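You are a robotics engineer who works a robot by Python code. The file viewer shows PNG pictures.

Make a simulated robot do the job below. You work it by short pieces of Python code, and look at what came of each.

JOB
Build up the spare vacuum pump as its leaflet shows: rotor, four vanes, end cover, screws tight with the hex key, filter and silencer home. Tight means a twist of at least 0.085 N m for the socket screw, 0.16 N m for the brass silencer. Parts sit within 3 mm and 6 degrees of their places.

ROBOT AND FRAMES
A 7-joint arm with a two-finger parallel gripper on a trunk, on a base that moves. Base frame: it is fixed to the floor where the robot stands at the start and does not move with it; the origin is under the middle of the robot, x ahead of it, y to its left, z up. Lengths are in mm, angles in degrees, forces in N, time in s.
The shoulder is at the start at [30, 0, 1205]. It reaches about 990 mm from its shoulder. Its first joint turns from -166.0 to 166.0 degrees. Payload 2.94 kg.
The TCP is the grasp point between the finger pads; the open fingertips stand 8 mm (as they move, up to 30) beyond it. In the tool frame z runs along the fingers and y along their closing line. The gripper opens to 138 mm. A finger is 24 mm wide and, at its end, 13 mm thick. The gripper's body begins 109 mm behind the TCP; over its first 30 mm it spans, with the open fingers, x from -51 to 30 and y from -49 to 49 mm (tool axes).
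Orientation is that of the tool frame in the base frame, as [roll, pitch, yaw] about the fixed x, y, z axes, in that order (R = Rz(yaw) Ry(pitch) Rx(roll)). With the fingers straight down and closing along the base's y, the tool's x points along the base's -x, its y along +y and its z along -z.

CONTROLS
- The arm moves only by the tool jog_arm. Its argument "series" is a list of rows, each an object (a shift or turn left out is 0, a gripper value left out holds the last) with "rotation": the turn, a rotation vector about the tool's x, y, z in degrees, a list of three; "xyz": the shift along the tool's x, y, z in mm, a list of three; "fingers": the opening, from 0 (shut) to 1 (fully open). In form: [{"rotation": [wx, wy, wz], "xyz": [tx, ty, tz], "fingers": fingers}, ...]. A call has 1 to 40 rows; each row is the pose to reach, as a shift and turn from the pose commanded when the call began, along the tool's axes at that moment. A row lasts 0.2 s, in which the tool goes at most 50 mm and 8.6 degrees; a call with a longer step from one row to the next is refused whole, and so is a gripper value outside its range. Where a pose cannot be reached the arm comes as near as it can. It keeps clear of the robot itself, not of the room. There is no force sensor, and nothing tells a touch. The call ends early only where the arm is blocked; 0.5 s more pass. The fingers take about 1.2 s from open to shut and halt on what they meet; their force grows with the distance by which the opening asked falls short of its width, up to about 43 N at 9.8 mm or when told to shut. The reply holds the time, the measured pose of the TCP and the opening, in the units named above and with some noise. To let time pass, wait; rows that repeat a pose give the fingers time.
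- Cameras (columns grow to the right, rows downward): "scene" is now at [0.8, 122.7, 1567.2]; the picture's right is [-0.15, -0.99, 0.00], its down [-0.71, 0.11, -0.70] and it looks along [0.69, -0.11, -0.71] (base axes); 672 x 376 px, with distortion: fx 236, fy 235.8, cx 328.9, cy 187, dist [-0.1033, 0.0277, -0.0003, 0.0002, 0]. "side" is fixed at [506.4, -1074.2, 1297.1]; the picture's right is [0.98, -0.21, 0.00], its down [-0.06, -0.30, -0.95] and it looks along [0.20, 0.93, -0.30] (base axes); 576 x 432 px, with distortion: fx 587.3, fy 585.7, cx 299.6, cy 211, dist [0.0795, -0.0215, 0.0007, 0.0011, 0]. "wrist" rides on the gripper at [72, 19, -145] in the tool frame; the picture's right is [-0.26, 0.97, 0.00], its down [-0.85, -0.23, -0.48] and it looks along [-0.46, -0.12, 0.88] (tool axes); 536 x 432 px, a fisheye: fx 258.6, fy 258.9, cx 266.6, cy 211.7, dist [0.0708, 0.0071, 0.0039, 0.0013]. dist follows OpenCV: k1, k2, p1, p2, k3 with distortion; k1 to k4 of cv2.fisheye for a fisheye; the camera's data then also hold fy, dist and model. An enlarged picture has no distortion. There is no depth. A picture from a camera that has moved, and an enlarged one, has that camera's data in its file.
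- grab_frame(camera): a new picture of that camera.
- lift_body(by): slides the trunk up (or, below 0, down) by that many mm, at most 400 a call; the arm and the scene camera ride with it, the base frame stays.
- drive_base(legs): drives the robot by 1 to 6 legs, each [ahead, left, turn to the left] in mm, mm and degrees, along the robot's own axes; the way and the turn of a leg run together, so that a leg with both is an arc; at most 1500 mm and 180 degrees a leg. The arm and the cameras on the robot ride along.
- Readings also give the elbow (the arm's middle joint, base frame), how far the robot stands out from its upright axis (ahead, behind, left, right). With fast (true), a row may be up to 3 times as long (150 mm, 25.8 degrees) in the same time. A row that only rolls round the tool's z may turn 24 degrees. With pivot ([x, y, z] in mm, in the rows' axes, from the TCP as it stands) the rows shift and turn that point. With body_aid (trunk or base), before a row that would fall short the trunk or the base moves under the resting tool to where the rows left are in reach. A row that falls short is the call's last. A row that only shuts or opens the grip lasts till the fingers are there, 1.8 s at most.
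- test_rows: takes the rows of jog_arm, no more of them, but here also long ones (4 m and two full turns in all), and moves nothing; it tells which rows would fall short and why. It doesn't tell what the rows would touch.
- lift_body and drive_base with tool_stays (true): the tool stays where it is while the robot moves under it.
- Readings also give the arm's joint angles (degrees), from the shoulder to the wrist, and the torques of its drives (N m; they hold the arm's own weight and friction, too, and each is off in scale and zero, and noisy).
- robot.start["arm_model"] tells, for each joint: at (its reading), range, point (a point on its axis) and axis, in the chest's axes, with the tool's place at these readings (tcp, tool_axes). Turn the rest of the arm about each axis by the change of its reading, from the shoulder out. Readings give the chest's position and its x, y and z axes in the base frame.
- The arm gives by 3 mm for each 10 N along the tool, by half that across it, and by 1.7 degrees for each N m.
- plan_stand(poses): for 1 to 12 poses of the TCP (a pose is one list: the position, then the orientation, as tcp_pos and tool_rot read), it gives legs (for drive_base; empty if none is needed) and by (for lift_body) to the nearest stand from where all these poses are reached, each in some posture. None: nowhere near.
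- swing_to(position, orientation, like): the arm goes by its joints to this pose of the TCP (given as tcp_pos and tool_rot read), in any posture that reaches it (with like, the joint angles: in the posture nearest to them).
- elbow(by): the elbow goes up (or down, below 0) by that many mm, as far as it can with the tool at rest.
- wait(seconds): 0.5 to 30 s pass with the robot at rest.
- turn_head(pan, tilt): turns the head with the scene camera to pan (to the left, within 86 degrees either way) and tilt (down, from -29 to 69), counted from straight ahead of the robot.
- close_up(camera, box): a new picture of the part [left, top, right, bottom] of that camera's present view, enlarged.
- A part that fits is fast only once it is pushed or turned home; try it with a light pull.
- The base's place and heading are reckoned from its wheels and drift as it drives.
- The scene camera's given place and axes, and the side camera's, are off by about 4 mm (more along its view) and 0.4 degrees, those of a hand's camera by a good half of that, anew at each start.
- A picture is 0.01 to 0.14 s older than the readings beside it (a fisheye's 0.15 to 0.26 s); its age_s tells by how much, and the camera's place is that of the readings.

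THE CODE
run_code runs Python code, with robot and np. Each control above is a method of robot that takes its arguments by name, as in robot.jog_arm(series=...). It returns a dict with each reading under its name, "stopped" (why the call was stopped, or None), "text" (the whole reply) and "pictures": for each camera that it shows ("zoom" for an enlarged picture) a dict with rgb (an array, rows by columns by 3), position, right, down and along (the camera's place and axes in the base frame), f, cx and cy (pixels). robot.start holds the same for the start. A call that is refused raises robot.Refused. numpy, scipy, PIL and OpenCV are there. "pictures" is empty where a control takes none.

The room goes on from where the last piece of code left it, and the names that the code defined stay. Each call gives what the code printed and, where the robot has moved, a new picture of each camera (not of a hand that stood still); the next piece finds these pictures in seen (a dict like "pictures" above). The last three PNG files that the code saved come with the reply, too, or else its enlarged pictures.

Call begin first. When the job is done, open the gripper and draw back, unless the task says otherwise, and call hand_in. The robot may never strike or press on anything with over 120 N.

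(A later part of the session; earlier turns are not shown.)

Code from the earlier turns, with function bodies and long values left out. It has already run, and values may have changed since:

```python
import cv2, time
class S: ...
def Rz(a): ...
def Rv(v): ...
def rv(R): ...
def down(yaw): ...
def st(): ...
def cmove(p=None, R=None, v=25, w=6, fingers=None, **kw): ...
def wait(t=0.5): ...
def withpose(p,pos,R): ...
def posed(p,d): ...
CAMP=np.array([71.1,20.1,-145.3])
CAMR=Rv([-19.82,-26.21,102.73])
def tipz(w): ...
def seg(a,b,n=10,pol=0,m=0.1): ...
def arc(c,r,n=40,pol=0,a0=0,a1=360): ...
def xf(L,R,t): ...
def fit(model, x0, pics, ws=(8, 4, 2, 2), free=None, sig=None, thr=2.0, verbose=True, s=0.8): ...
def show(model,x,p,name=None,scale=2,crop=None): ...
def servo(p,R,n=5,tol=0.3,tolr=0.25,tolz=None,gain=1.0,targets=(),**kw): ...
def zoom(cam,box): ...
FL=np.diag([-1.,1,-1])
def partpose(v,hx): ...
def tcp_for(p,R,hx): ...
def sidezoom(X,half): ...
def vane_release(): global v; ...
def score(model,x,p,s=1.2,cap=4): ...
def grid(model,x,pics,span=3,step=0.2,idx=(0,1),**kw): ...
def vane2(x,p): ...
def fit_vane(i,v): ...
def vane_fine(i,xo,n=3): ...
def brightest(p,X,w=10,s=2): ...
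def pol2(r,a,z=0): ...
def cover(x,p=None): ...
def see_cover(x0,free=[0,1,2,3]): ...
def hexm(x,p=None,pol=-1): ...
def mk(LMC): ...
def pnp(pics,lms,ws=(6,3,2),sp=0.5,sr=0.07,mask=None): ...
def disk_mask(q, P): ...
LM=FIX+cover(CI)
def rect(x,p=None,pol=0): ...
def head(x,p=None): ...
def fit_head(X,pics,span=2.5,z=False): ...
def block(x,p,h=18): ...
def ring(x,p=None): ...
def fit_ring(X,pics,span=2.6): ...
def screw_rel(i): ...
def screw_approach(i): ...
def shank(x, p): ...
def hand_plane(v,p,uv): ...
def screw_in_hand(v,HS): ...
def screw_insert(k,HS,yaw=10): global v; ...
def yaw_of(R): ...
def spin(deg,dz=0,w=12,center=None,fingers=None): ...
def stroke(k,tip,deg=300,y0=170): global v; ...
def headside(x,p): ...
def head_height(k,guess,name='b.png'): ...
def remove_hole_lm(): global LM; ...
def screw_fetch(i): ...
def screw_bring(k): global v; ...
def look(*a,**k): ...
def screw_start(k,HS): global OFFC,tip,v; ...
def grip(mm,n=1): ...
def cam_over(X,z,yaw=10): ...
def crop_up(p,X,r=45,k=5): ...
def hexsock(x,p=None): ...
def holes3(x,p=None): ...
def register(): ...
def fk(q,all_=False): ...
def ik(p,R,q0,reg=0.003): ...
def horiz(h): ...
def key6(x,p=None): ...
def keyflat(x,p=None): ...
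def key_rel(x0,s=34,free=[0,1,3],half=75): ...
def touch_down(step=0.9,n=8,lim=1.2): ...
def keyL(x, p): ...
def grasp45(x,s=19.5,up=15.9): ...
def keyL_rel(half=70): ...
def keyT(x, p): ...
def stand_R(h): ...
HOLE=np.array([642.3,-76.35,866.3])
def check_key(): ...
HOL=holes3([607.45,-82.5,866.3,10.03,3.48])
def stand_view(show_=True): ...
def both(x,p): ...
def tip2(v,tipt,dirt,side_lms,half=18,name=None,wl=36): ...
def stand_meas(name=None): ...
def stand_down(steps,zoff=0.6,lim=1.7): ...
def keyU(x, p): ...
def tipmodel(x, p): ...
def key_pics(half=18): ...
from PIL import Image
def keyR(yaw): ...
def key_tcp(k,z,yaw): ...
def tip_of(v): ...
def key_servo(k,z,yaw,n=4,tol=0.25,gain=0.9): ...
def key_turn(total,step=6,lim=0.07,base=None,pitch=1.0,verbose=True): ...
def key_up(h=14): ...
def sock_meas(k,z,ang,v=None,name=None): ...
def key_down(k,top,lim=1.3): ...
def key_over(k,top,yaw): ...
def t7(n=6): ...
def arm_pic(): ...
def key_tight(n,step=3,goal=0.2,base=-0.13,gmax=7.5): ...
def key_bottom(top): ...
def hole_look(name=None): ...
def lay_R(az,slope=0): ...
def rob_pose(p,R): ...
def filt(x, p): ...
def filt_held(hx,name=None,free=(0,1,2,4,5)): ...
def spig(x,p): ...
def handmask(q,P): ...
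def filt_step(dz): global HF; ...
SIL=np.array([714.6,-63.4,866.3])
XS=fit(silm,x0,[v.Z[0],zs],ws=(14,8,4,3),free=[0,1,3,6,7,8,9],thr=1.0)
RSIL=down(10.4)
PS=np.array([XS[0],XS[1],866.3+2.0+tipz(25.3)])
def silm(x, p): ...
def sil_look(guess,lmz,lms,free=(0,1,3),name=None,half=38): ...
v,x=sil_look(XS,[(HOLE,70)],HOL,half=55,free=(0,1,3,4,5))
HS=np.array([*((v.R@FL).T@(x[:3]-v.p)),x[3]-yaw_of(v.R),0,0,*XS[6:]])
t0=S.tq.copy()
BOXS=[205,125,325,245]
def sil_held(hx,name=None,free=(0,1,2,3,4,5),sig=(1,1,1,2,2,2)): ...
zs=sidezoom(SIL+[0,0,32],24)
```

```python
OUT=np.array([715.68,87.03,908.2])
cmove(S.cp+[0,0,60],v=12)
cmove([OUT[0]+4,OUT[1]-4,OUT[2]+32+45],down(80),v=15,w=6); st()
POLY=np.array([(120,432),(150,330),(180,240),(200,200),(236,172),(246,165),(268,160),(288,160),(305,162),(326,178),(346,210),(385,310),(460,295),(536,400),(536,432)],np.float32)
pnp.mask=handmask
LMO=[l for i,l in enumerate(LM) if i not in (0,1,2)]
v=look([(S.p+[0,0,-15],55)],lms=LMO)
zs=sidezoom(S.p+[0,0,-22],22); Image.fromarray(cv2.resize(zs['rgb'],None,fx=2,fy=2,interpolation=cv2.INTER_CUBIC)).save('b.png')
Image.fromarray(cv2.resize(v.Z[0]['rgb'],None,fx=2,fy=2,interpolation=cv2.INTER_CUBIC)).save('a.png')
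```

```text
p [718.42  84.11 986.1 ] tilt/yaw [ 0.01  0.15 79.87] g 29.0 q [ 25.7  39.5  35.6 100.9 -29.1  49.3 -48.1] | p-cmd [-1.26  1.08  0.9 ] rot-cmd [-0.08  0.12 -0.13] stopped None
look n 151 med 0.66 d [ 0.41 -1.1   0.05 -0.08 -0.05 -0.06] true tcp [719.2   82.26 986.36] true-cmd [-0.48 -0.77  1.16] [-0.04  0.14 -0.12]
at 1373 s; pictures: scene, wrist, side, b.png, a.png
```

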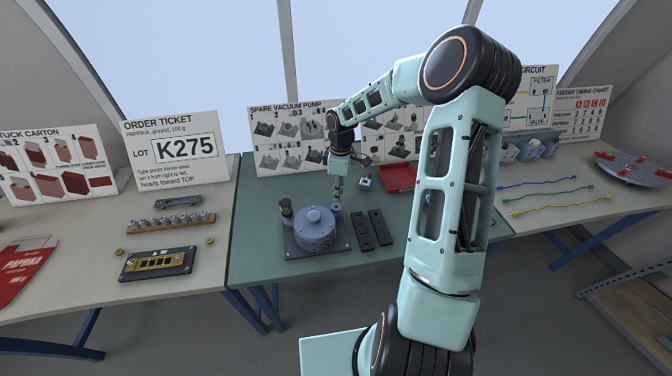

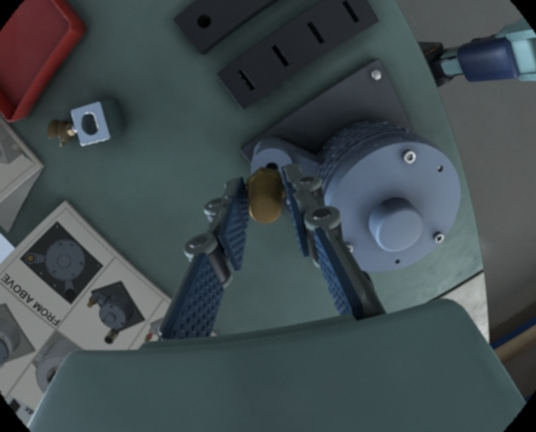

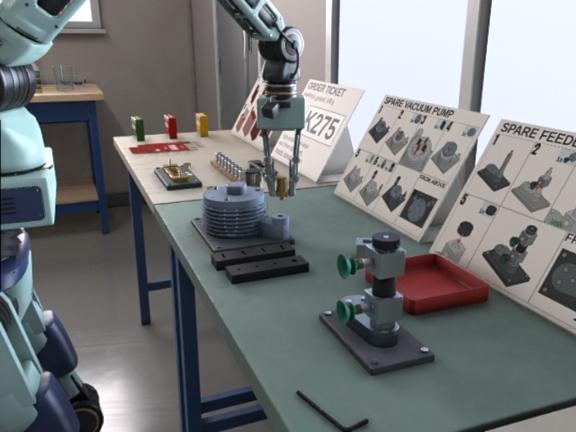

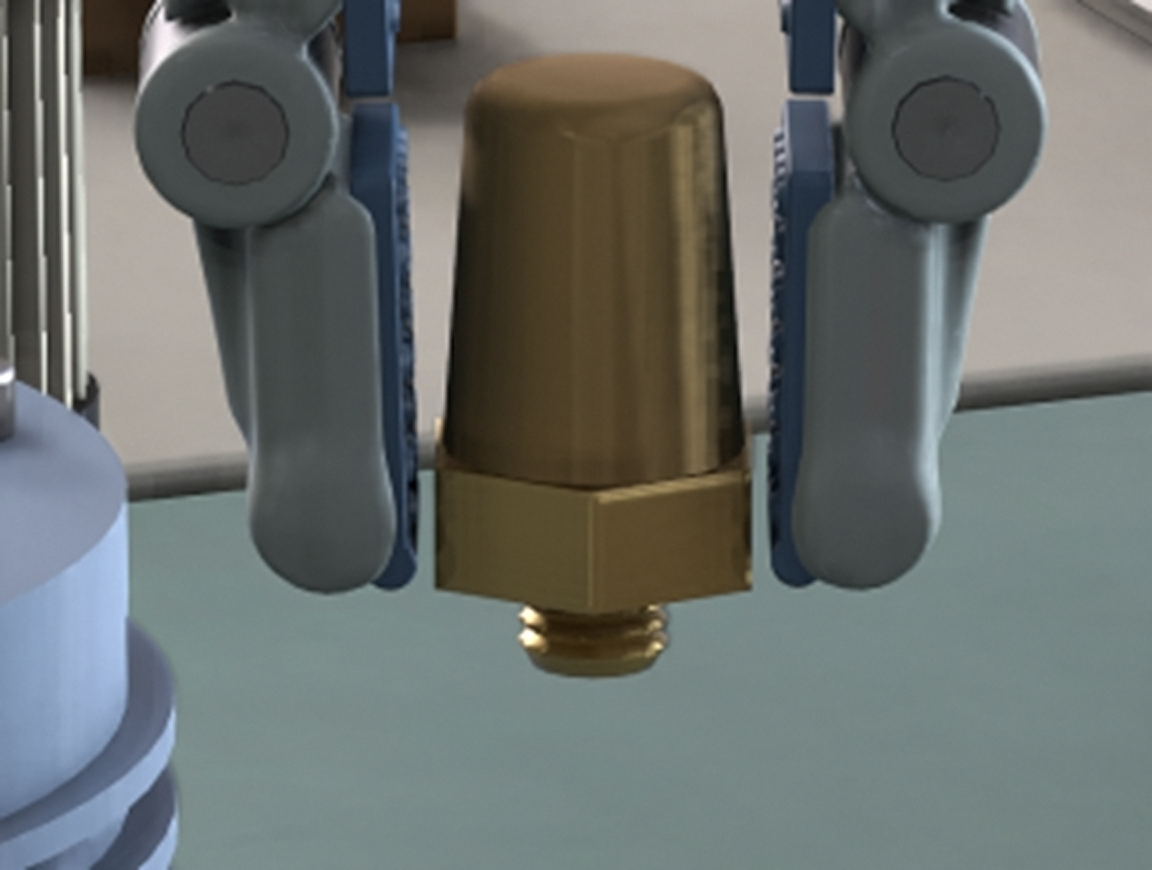

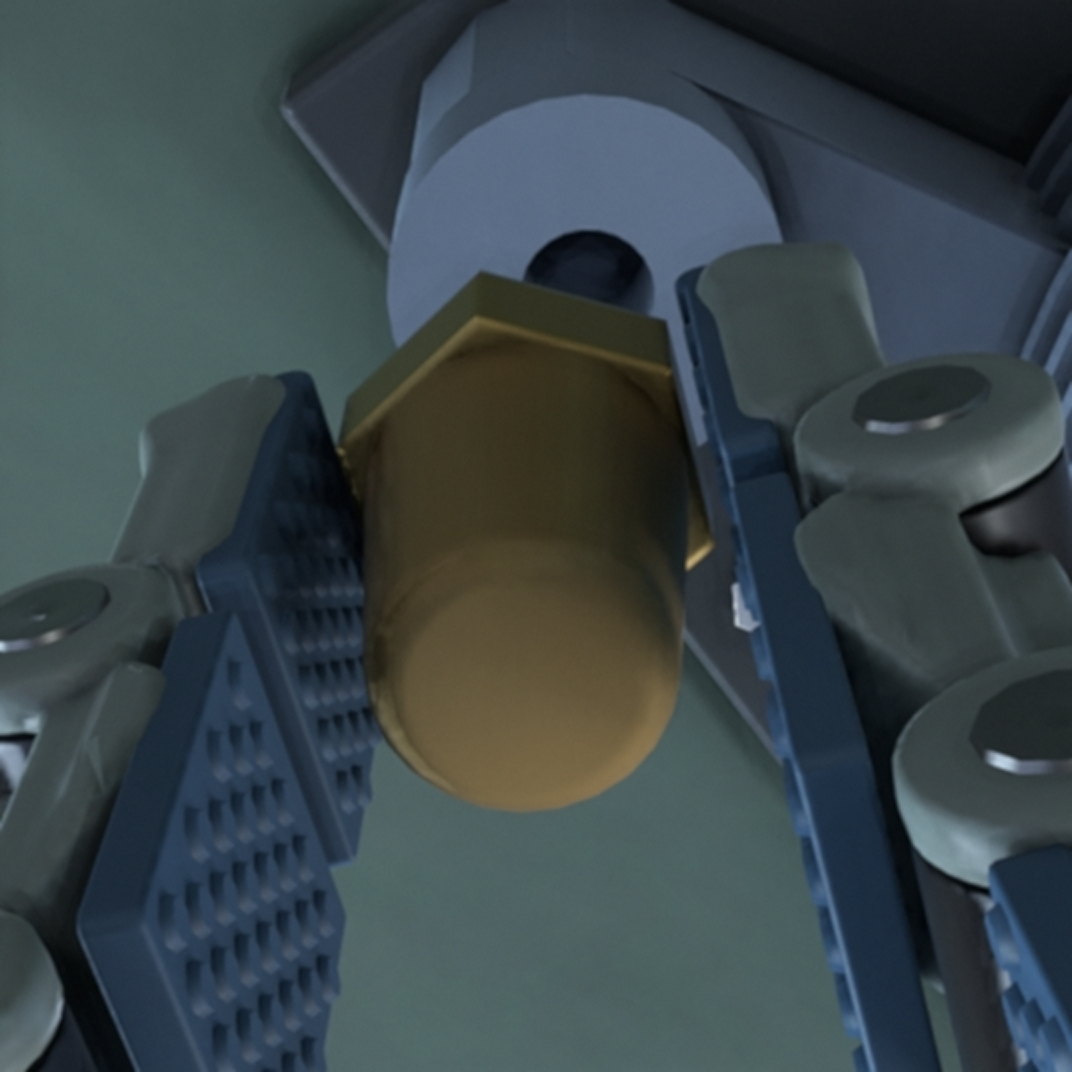

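```python
g0=np.array([*(v.p+[0,0,-32.2]),80,0,0,*XS[6:]]); silm.g=g0; silm.vis=70
x=fit(silm,g0,[v.Z[0],zs],ws=(14,8,4,3),free=[0,1,2,3,4,5],thr=1.0)
show(silm,x,v.Z[0],'a.png'); show(silm,x,zs,'b.png')
Rh=v.R@FL; ax=Rh.T@(Rv([x[4],x[5],0])@[0,0,1])
HS=np.array([*(Rh.T@(x[:3]-v.p)),x[3]-yaw_of(v.R),-np.degrees(ax[1]),np.degrees(ax[0]),*XS[6:]]); print('HS',HS)
print('wrist only',sil_held(HS))
```

```text
fit [719.33  81.74 954.69  79.     0.08   0.19  14.62   9.73  10.28  39.61] n 141 / 152 med 0.97
HS [ -0.46  -0.3  -31.68  -0.88   0.07  -0.11  14.62   9.73  10.28  39.61]
wrist only [ -0.02  -0.36 -33.69  -0.67   0.25   1.1   14.62   9.73  10.28  39.61]
at 1373 s; pictures: a.png, b.png
```

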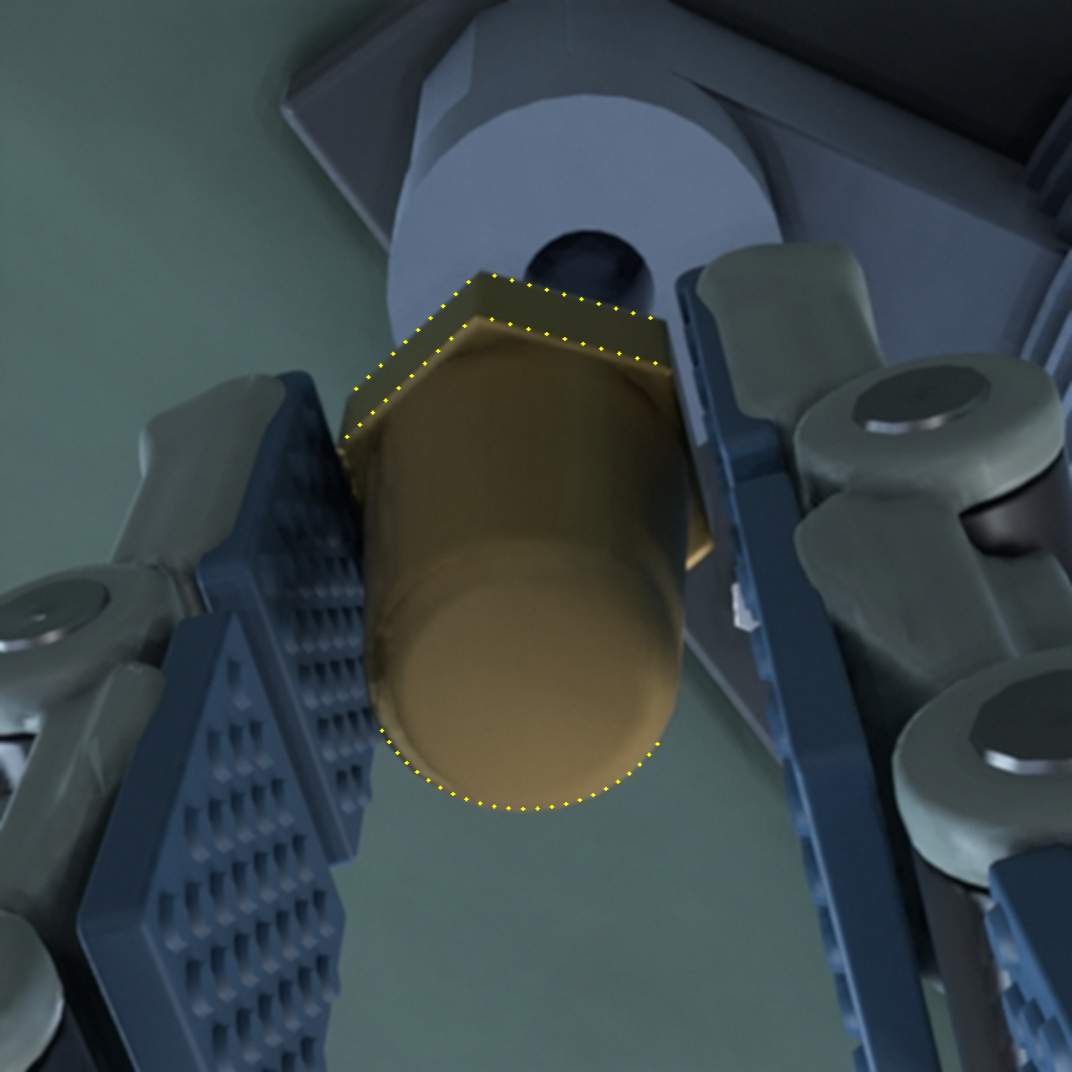

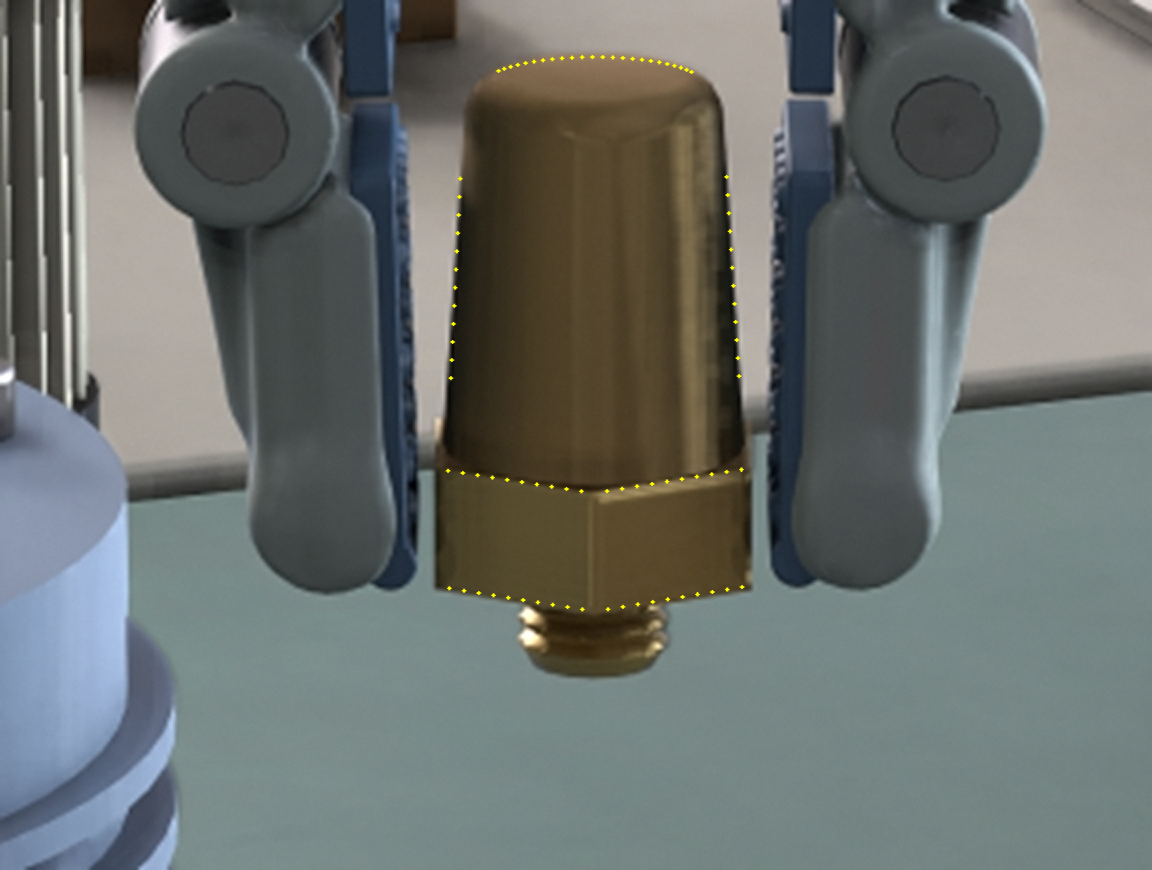

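```python
HS[4:6]=0
p,R=tcp_for(OUT+[0,0,11],Rz(79),HS)
cmove(S.cp+(p+[0,0,8]-v.p),R,v=8)
v=look(lms=LMO); cmove(S.cp+(p-v.p)*[0.7,0.7,1],v=4)
v=servo(p,R,n=5,tol=0.35,tolr=0.4,gain=0.7,lms=LMO)
print(partpose(v,HS)[0]-OUT)
def sil_side(name='b.png',half=20):
    zs=sidezoom(OUT+[0,0,14],half); d,n,med=pnp([zs],[LM[1]],ws=(2,1),sp=1.0,sr=0.01,mask=lambda q,P:(P-OUT)[:,1]<4); return posed(zs,d)
zs=sil_side(); show(lambda x,p:LM[:2],None,zs,'b.png')
```

```text
look n 151 med 0.62 d [ 0.69 -1.9  -0.18 -0.12 -0.05  0.08] true tcp [715.98  87.49 958.1 ] true-cmd [ 0.02 -0.82  0.39] [-0.01  0.13  0.47]
 servo 0 e [0.28 0.15 0.38] er [-0.   -0.13 -0.48] n 150 med 0.60 cmd-tgt [ 0.13  0.8  -0.39]
 servo 1 e [-0.79  0.34 -0.04] er [-0.02 -0.1   0.07] n 152 med 0.62 cmd-tgt [ 0.32  0.91 -0.12]
 servo 2 e [-0.77  0.27  0.35] er [-0.03 -0.12  0.06] n 151 med 0.61 cmd-tgt [-0.23  1.15 -0.15]
 servo 3 e [ 0.12  1.17 -0.38] er [-0.02 -0.07  0.07] n 150 med 0.59 cmd-tgt [-0.77  1.33  0.09]
 servo 4 e [0.08 0.04 0.29] er [-0.03 -0.08  0.07] n 151 med 0.65 cmd-tgt [-0.68  2.15 -0.17]
[-0.13 -0.03 10.71]
at 1380 s; pictures: scene, wrist, side, b.png
```

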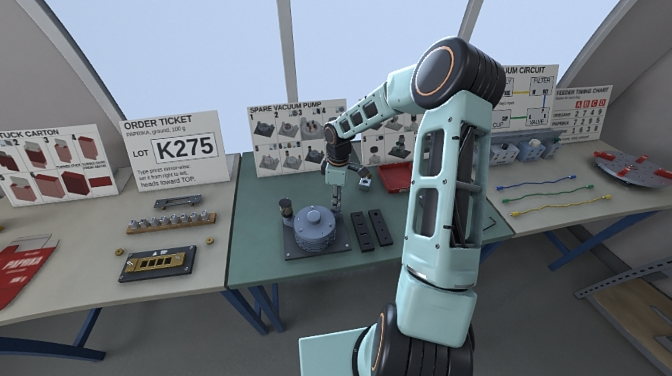

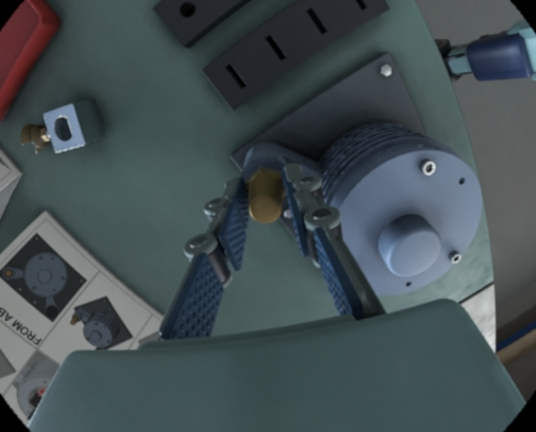

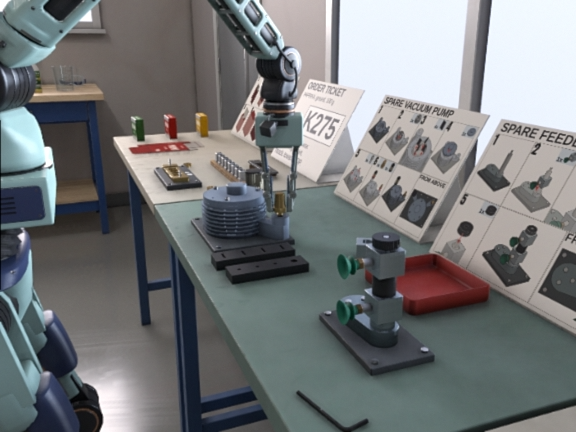

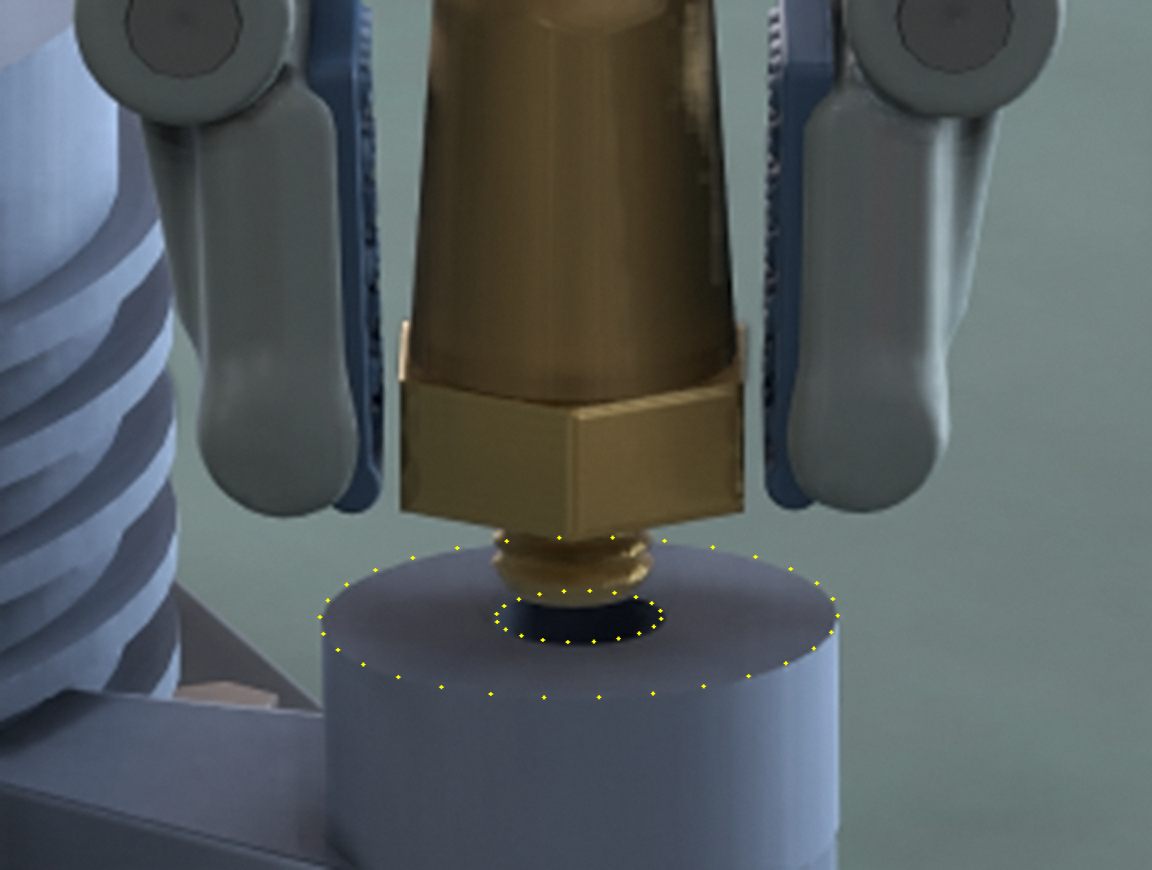

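```python
wait(0.5); TQ0=S.tq.copy(); v=look(lms=LMO,quiet=True); E0=v.p[2]-S.cp[2]
def sil_state(tag=''):
    v=look(lms=LMO,quiet=True); pp,RR_=partpose(v,HS); lag=v.p[2]-S.cp[2]-E0
    print(tag,'sil-out',pp-OUT,'lean',RR_[:2,2]*57.3,'yaw %.1f'%yaw_of(v.R),'lag %.2f'%lag,'xy dev',(v.p-S.cp)[:2],'dtq',(S.tq-TQ0)[[1,3,5]],'t7',S.tq[6],'g',S.g,'n',v.n)
    return v,pp-OUT,lag
cmove(S.cp+[0.35,-0.05,-1.2],v=2); v,d,lag=sil_state()
for i in range(9):
    cmove(S.cp+[0,0,-1.1],v=2); v,d,lag=sil_state()
    if lag>1.9 or d[2]<0.6: break
zs=sil_side(); show(lambda x,p:LM[1:2],None,zs,'b.png')
```

```text
sil-out [-0.1   0.01  9.35] lean [ 0.08 -0.02] yaw 79.8 lag -0.27 xy dev [ 0.27 -2.1 ] dtq [-0.05  0.03  0.03] t7 -0.13 g 29.0 n 150
 sil-out [0.32 0.43 7.24] lean [-0.18 -0.04] yaw 79.9 lag -1.28 xy dev [ 0.56 -1.69] dtq [0.06 1.15 0.67] t7 -0.14 g 29.0 n 152
 sil-out [0.36 0.44 7.31] lean [-0.19 -0.02] yaw 79.9 lag -0.11 xy dev [ 0.59 -1.68] dtq [1.34 1.91 0.66] t7 -0.16 g 29.0 n 152
 sil-out [0.36 0.44 7.3 ] lean [-0.2  -0.02] yaw 79.9 lag 0.98 xy dev [ 0.58 -1.68] dtq [2.22 3.   0.43] t7 -0.1 g 29.0 n 152
 sil-out [0.36 0.43 7.25] lean [-0.18 -0.03] yaw 79.9 lag 2.02 xy dev [ 0.59 -1.69] dtq [ 3.05  2.25 -0.07] t7 -0.13 g 29.0 n 152
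at 1385 s; pictures: scene, wrist, side, b.png
```

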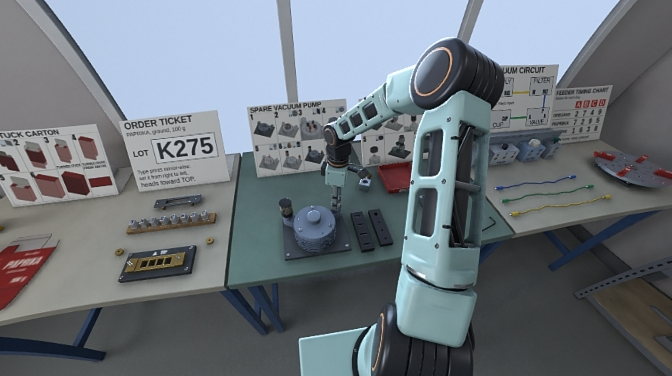

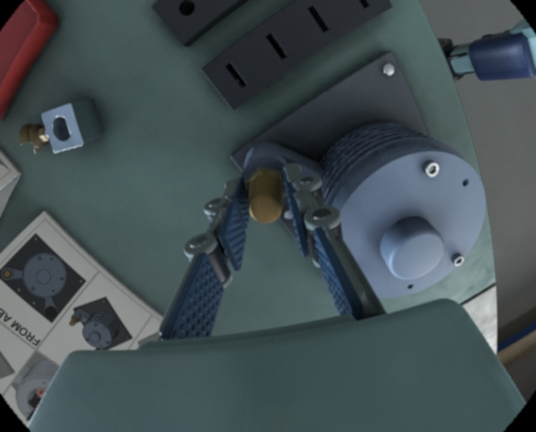

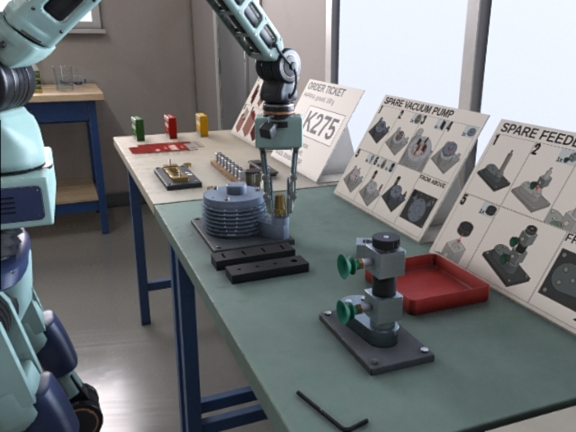

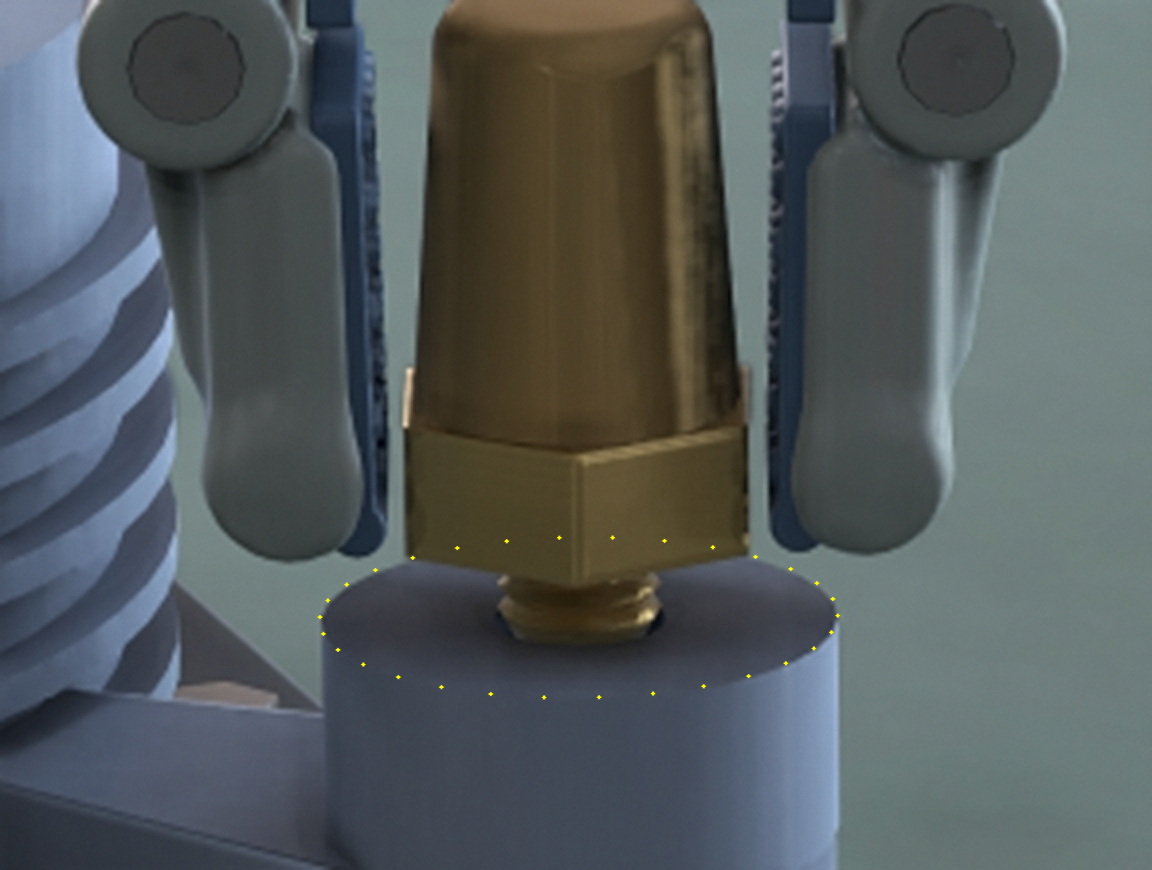

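```python
def sil_c(): return S.cp+S.cR@FL@HS[:3]
cmove(S.cp+[-0.2,-0.2,0.8],v=2)
for i in range(6):
    if not spin(-30,dz=-0.16,w=6,center=sil_c()): break
    v,d,lag=sil_state()
    if S.tq[6]>-0.02: print('torque'); break
print(S.q)
zs=sil_side(); show(lambda x,p:LM[1:2],None,zs,'b.png')
```

```text
sil-out [0.33 0.34 7.  ] lean [-0.26  0.02] yaw 49.9 lag 1.13 xy dev [ 0.68 -1.64] dtq [2.24 2.66 0.65] t7 -0.1 g 29.0 n 183
 sil-out [0.37 0.25 6.81] lean [-0.21  0.17] yaw 20.0 lag 1.11 xy dev [ 0.68 -1.68] dtq [3.76 3.09 0.41] t7 -0.12 g 29.0 n 125
 sil-out [0.23 0.02 6.76] lean [-0.05  0.19] yaw -10.1 lag 1.22 xy dev [ 0.54 -1.91] dtq [1.88 2.5  0.71] t7 -0.1 g 29.0 n 67
 sil-out [0.24 0.04 6.51] lean [0.03 0.21] yaw -40.2 lag 1.13 xy dev [ 0.52 -1.84] dtq [1.69 1.86 0.73] t7 -0.13 g 29.0 n 105
 sil-out [0.22 0.2  6.49] lean [0.14 0.02] yaw -69.9 lag 1.27 xy dev [ 0.52 -1.72] dtq [ 2.56  1.25 -0.02] t7 -0.12 g 29.0 n 165
 sil-out [0.01 0.13 6.2 ] lean [ 0.15 -0.08] yaw -100.3 lag 1.13 xy dev [ 0.3  -1.76] dtq [2.65 1.15 0.12] t7 -0.11 g 29.0 n 188
[ -8.4  38.7  -9.2 102.    9.   40.2 103.2]
at 1397 s; pictures: scene, wrist, side, b.png
```

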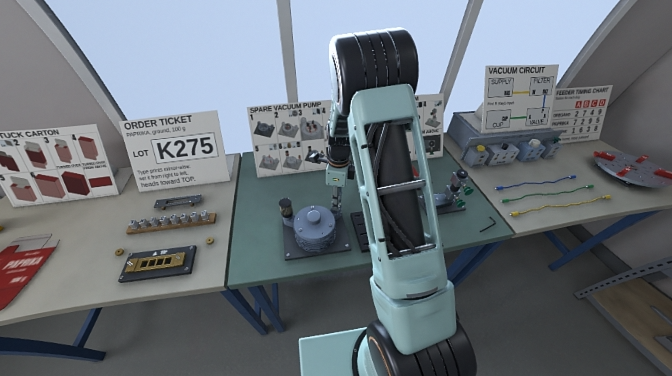

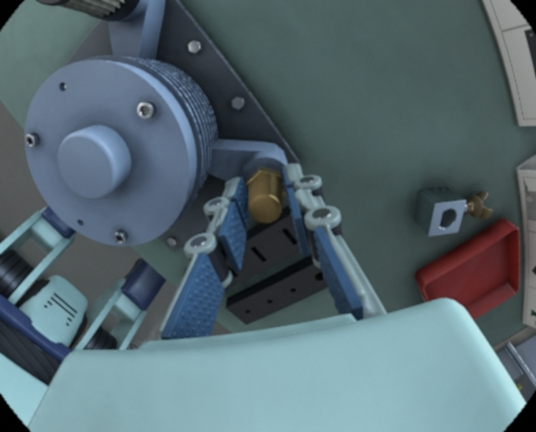

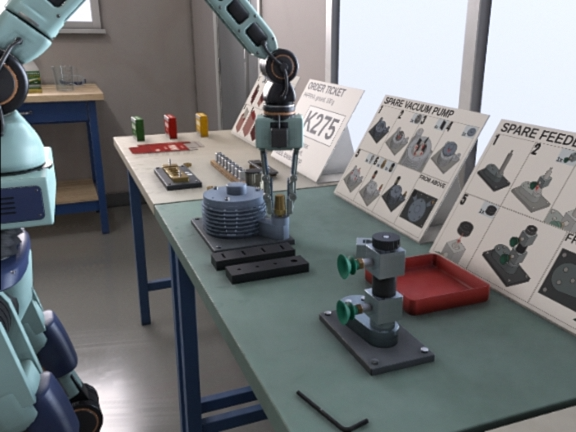

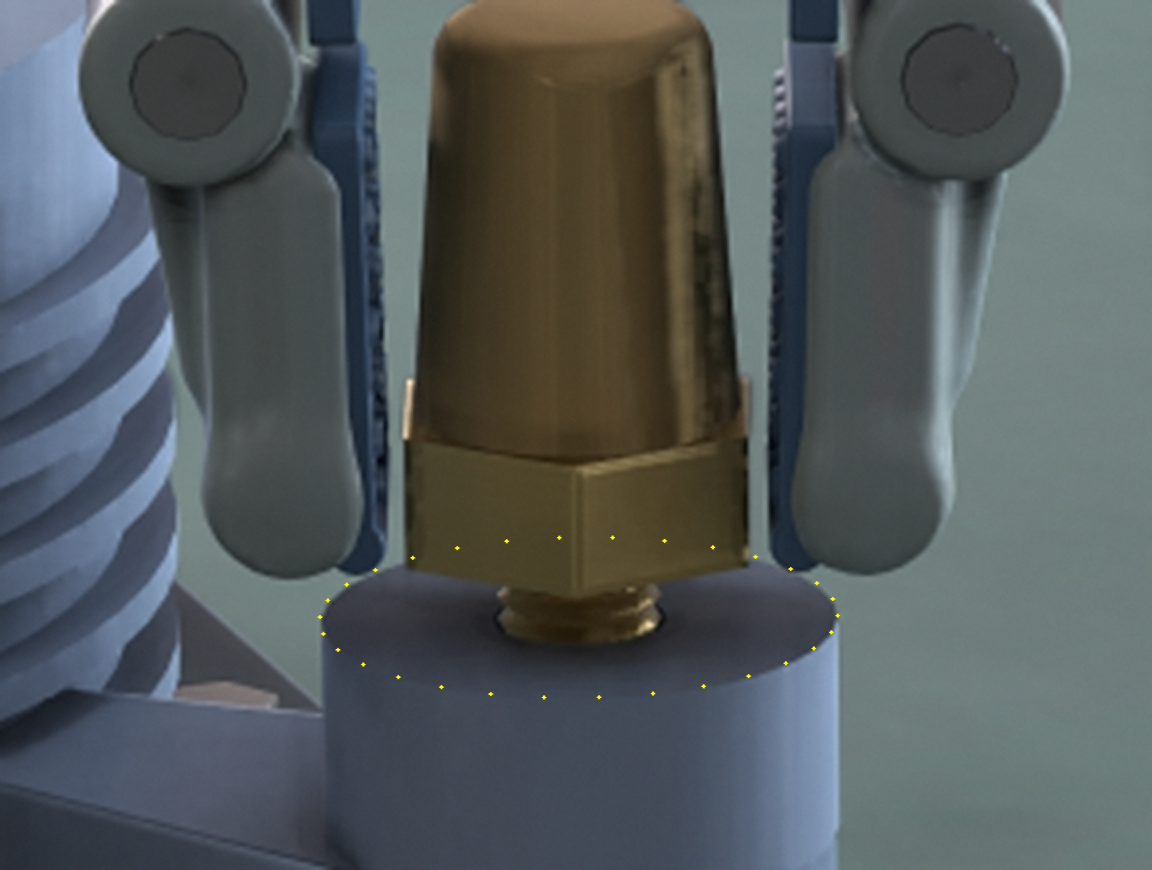

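```python
spin(-55,dz=+0.4,w=6,center=sil_c()); v,d,lag=sil_state(); print(S.q)
YEND=yaw_of(v.R)+HS[3]; ZS=d[2]
cmove(S.cp+[0,0,lag+0.3],v=2)
grip(36); wait(0.5)
cmove(S.cp+[0,0,2],v=2)
spin(235,w=8); st()
def sil_meas(ang,z,name=None):
    zs=sil_side(half=24); g=np.array([*(OUT+[0,0,z]),ang,0,0,*XS[6:]]); silm.g=g; silm.vis=70
    x=fit(silm,g,[zs],ws=(10,6,3),free=[0,2,3,5],thr=1.0,verbose=False)
    if name: show(silm,x,zs,name)
    print('side: sil-out',x[:3]-OUT,'angle %.1f (expected %.1f)'%(x[3]%60,ang%60),'lean %.2f'%x[5]); return x
x=sil_meas(YEND,ZS,'b.png')
```

```text
sil-out [0.06 0.12 6.26] lean [ 0.12 -0.09] yaw -155.0 lag 0.80 xy dev [ 0.42 -1.65] dtq [ 0.64 -1.35 -0.78] t7 -0.1 g 29.0 n 92
[-18.8  40.6 -23.1 102.1  22.6  42.1 147.3]
p [713.96  88.16 948.5 ] tilt/yaw [-0.32 -0.13 79.97] g 35.6 q [ 23.3  42.7  33.1 102.6 -32.4  44.2 -44.8] | p-cmd [-1.12 -0.13  0.05] rot-cmd [-0.1   0.02  0.29] stopped None
side: sil-out [0.1  0.   6.18] angle 22.7 (expected 24.1) lean 0.03
at 1408 s; pictures: scene, wrist, side, b.png
```

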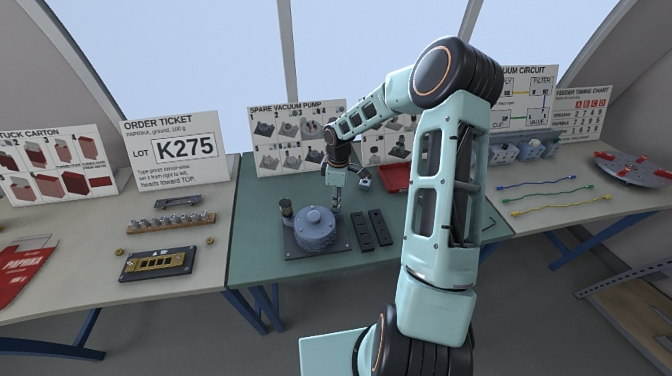

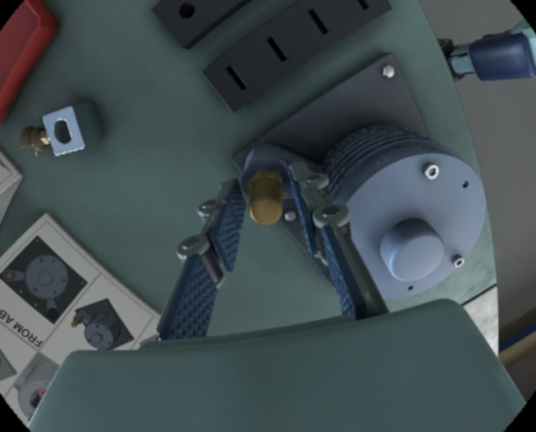

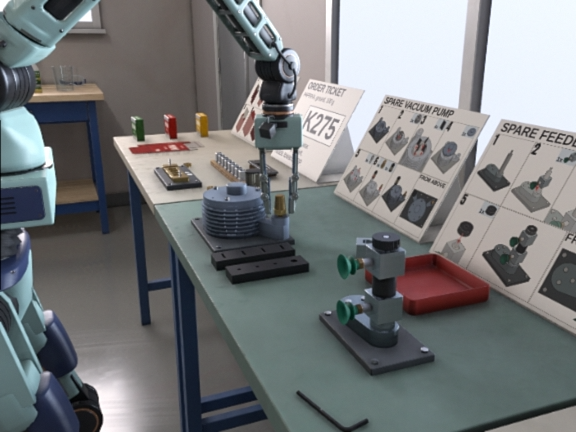

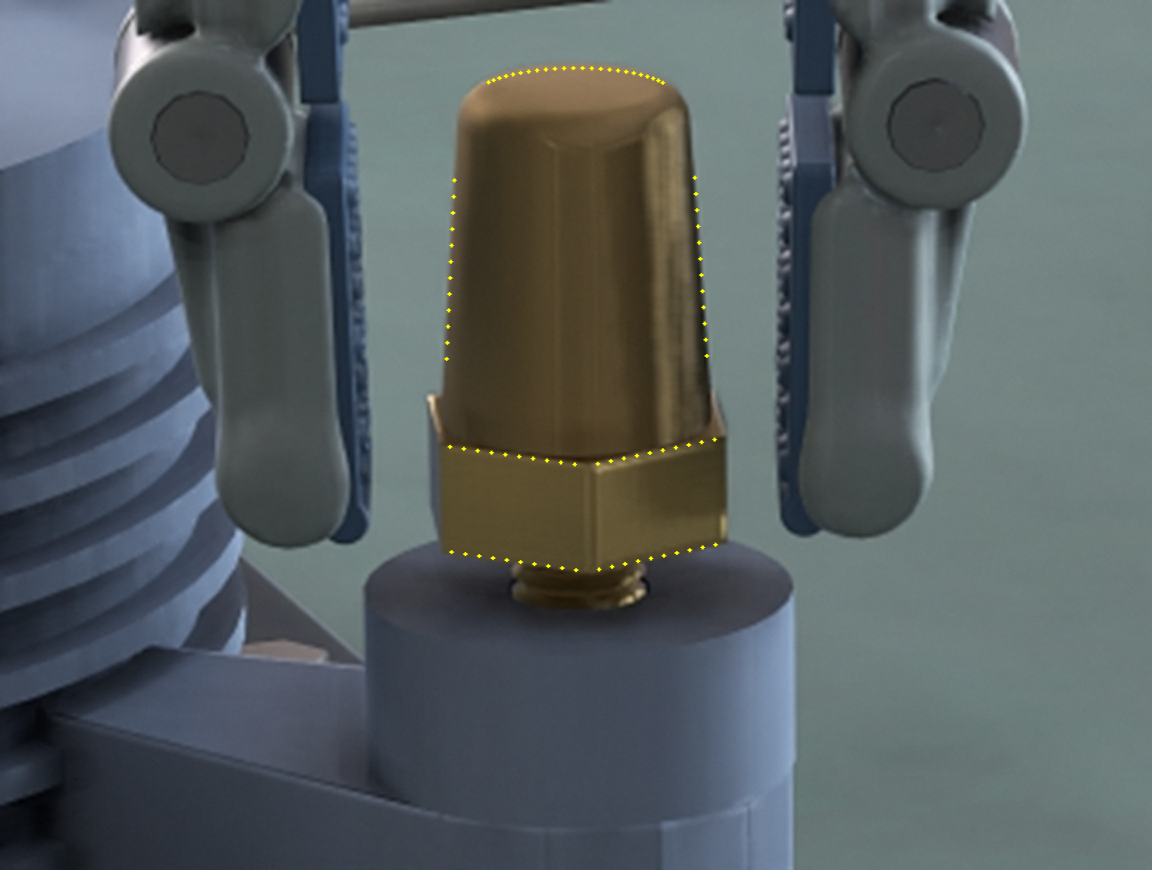

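```python
SAX=OUT+[0.15,0.1,0]; PITCH=1.75
def sil_grasp(ang,z,up=2.0):
    global HS,E0,TQ0
    y0=ang%60+120
    spin(y0-yaw_of(S.cR),w=8)
    p=SAX+[0,0,z+up+tipz(29)]; R=down(y0)
    v=servo(p,R,n=3,tol=0.5,tolz=0.7,tolr=0.5,gain=0.7,lms=LMO)
    wait(0.5); TQ0=S.tq.copy(); E0=v.p[2]-S.cp[2]
    grip(32.5); grip(12); wait(0.5)
    v=look(lms=LMO,quiet=True); HS=np.array([*((v.R@FL).T@(SAX+[0,0,z]-v.p)),0,0,0,*XS[6:]]); print('grasped',S.g,HS[:3]); return v
def sil_turn(total,step=30,lim=0.09,base=-0.12):
    done=0; L=[]
    while done<total-1e-6:
        d=min(step,total-done)
        if not spin(-d,dz=-PITCH*d/360,w=7.5,center=sil_c()): break
        done+=d; L.append((S.tq[6],S.tq[1]-TQ0[1]))
        if S.tq[6]-base>lim or S.q[6]>160: break
    print('turned',done,'t7',' '.join('%.2f'%l[0] for l in L),'| dt2',' '.join('%.1f'%l[1] for l in L)); return done
def sil_release(name='b.png'):
    v,d,lag=sil_state(); ang=yaw_of(v.R)
    grip(36); wait(0.5); cmove(S.cp+[0,0,1.5],v=2)
    spin((80-yaw_of(S.cR))%360,w=8)
    return sil_meas(ang,d[2],name)
sil_grasp(x[3],x[2]-OUT[2]); sil_turn(300); x=sil_release()
```

```text
servo 0 e [ 0.65  0.22 -1.62] er [-0.02  0.35  0.1 ] n 48 med 0.75 cmd-tgt [-0.75  1.16  2.11]
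 servo 1 e [ 0.67  0.27 -0.4 ] er [ 0.05 -0.13 -0.31] n 48 med 0.88 cmd-tgt [-0.29  1.32  0.98]
 servo 2 e [-0.32  0.27  0.56] er [-0.01 -0.1   0.2 ] n 48 med 0.90 cmd-tgt [0.18 1.51 0.69]
grasped 29.0 [  0.34  -0.31 -31.4 ]
turned 300 t7 -0.12 -0.11 -0.10 -0.09 -0.11 -0.11 -0.13 -0.10 -0.13 -0.10 | dt2 -0.9 -0.6 -2.6 -3.1 -2.8 -2.3 -4.0 -2.1 -2.3 -3.3
 sil-out [0.51 0.15 5.31] lean [0.18 0.06] yaw -157.6 lag 0.59 xy dev [ 0.23 -1.93] dtq [-3.73 -4.3  -0.49] t7 -0.13 g 29.0 n 87
side: sil-out [0.14 0.   4.66] angle 19.9 (expected 22.4) lean -0.07
at 1436 s; pictures: scene, wrist, side, b.png
```

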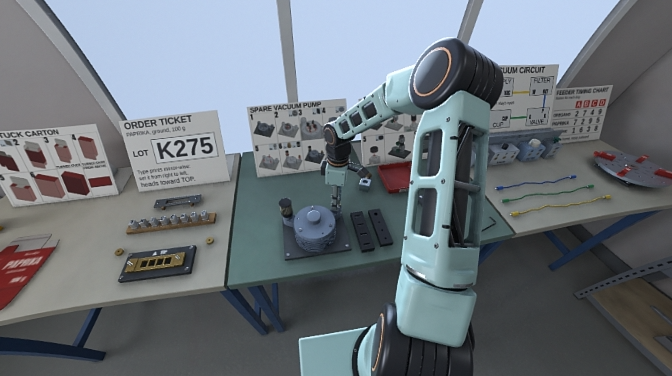

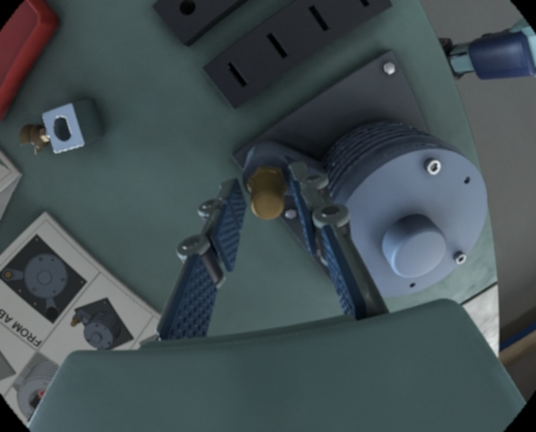

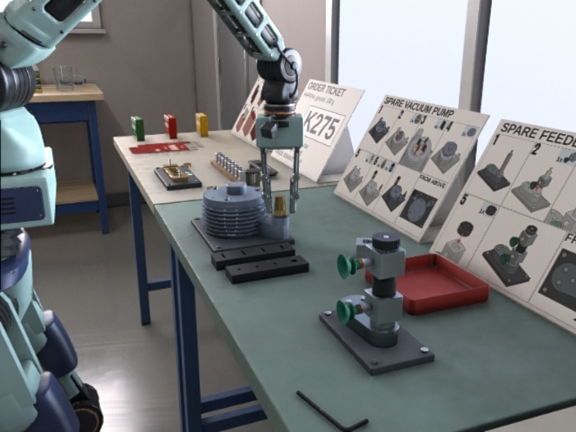

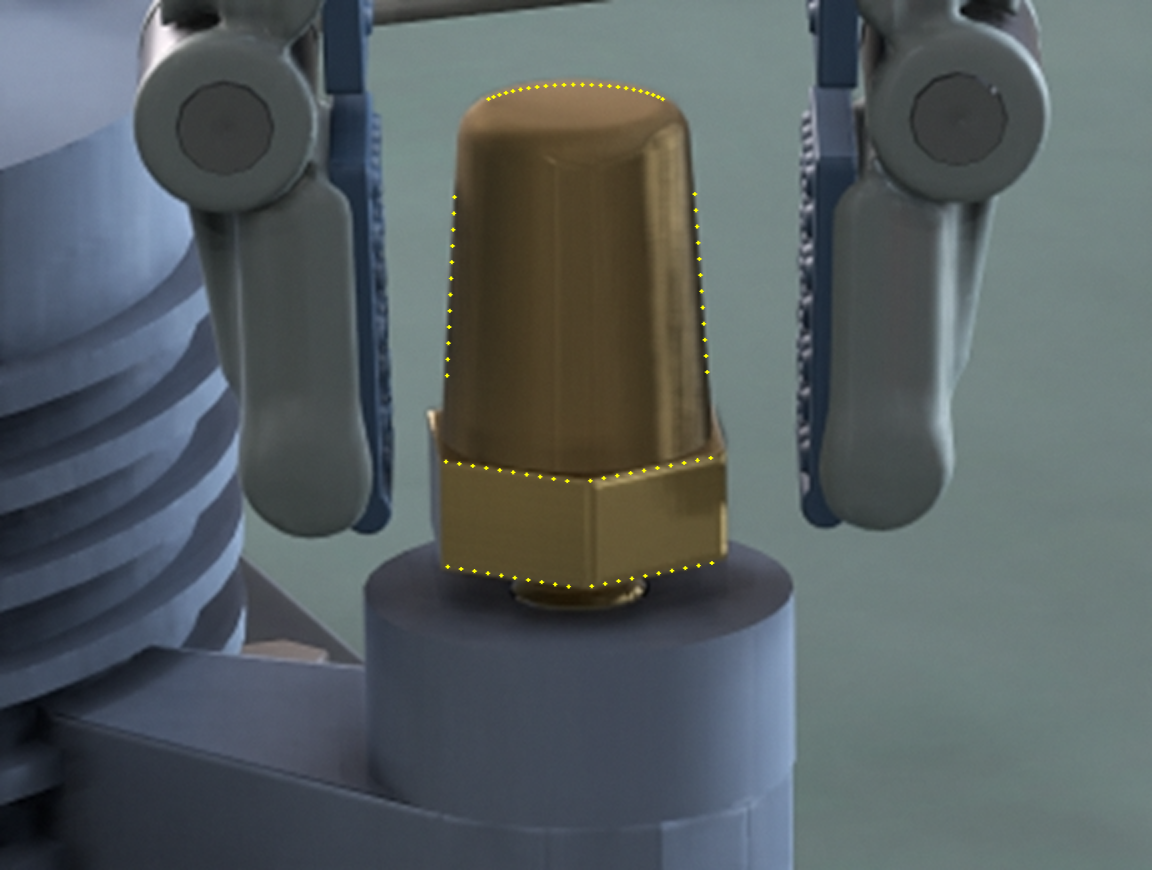

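```python
PITCH=1.8
for i in range(2):
    sil_grasp(22.5,x[2]-OUT[2]); n=sil_turn(300); x=sil_release()
    if n<300: break
```

```text
servo 0 e [-0.67  0.14 -2.29] er [-0.25 -0.12 -0.09] n 48 med 0.83 cmd-tgt [0.66 1.86 2.25]
 servo 1 e [-1.02 -0.83 -0.62] er [-0.19 -0.12  0.01] n 48 med 0.80 cmd-tgt [0.19 1.96 0.65]
 servo 2 e [ 0.47 -1.1  -0.46] er [-0.14 -0.04 -0.06] n 48 med 0.66 cmd-tgt [-0.52  1.38  0.22]
 servo 3 e [-0.38  0.61 -0.28] er [0.2  0.22 0.05] n 48 med 0.78 cmd-tgt [-0.19  0.61 -0.1 ]
grasped 28.8 [  0.83   0.17 -32.15]
turned 300 t7 -0.09 -0.12 -0.10 -0.09 -0.08 -0.15 -0.11 -0.11 -0.12 -0.13 | dt2 -1.4 -1.1 -1.7 -2.0 -3.4 -0.5 -0.9 -0.9 -1.7 -5.4
 sil-out [-0.12 -0.5   2.73] lean [-0.37 -0.13] yaw -157.2 lag -0.51 xy dev [ 0.47 -1.5 ] dtq [-4.65 -3.77 -0.1 ] t7 -0.16 g 28.8 n 89
side: sil-out [0.06 0.   3.21] angle 22.4 (expected 22.8) lean 0.13
 servo 0 e [-0.09  1.11 -0.5 ] er [ 0.43  0.02 -0.03] n 48 med 0.91 cmd-tgt [-0.26  1.31  1.35]
 servo 1 e [-0.43  0.71 -0.9 ] er [-0.16  0.01 -0.02] n 48 med 0.89 cmd-tgt [-0.32  2.08  1.  ]
 servo 2 e [-0.45  0.73 -0.92] er [-0.15  0.02 -0.02] n 48 med 0.80 cmd-tgt [-0.62  2.58  0.37]
 servo 3 e [ 0.8  -0.73  0.29] er [ 0.02  0.05 -0.1 ] n 48 med 0.88 cmd-tgt [-0.94  3.09 -0.27]
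grasped 29.0 [ -1.11   0.05 -31.37]
turned 300 t7 -0.11 -0.11 -0.11 -0.09 -0.09 -0.19 -0.10 -0.10 -0.10 -0.08 | dt2 -0.8 -1.4 0.2 -0.5 -2.2 -6.0 -5.3 -4.7 -3.2 -1.8
 sil-out [ 0.97 -0.51  2.91] lean [-0.32 -0.  ] yaw -157.7 lag 0.90 xy dev [ 0.71 -2.88] dtq [-2.38 -3.02 -0.42] t7 -0.12 g 29.0 n 89
side: sil-out [1.17 0.   1.44] angle 45.4 (expected 22.3) lean 1.10
at 1495 s; pictures: scene, wrist, side, b.png
```

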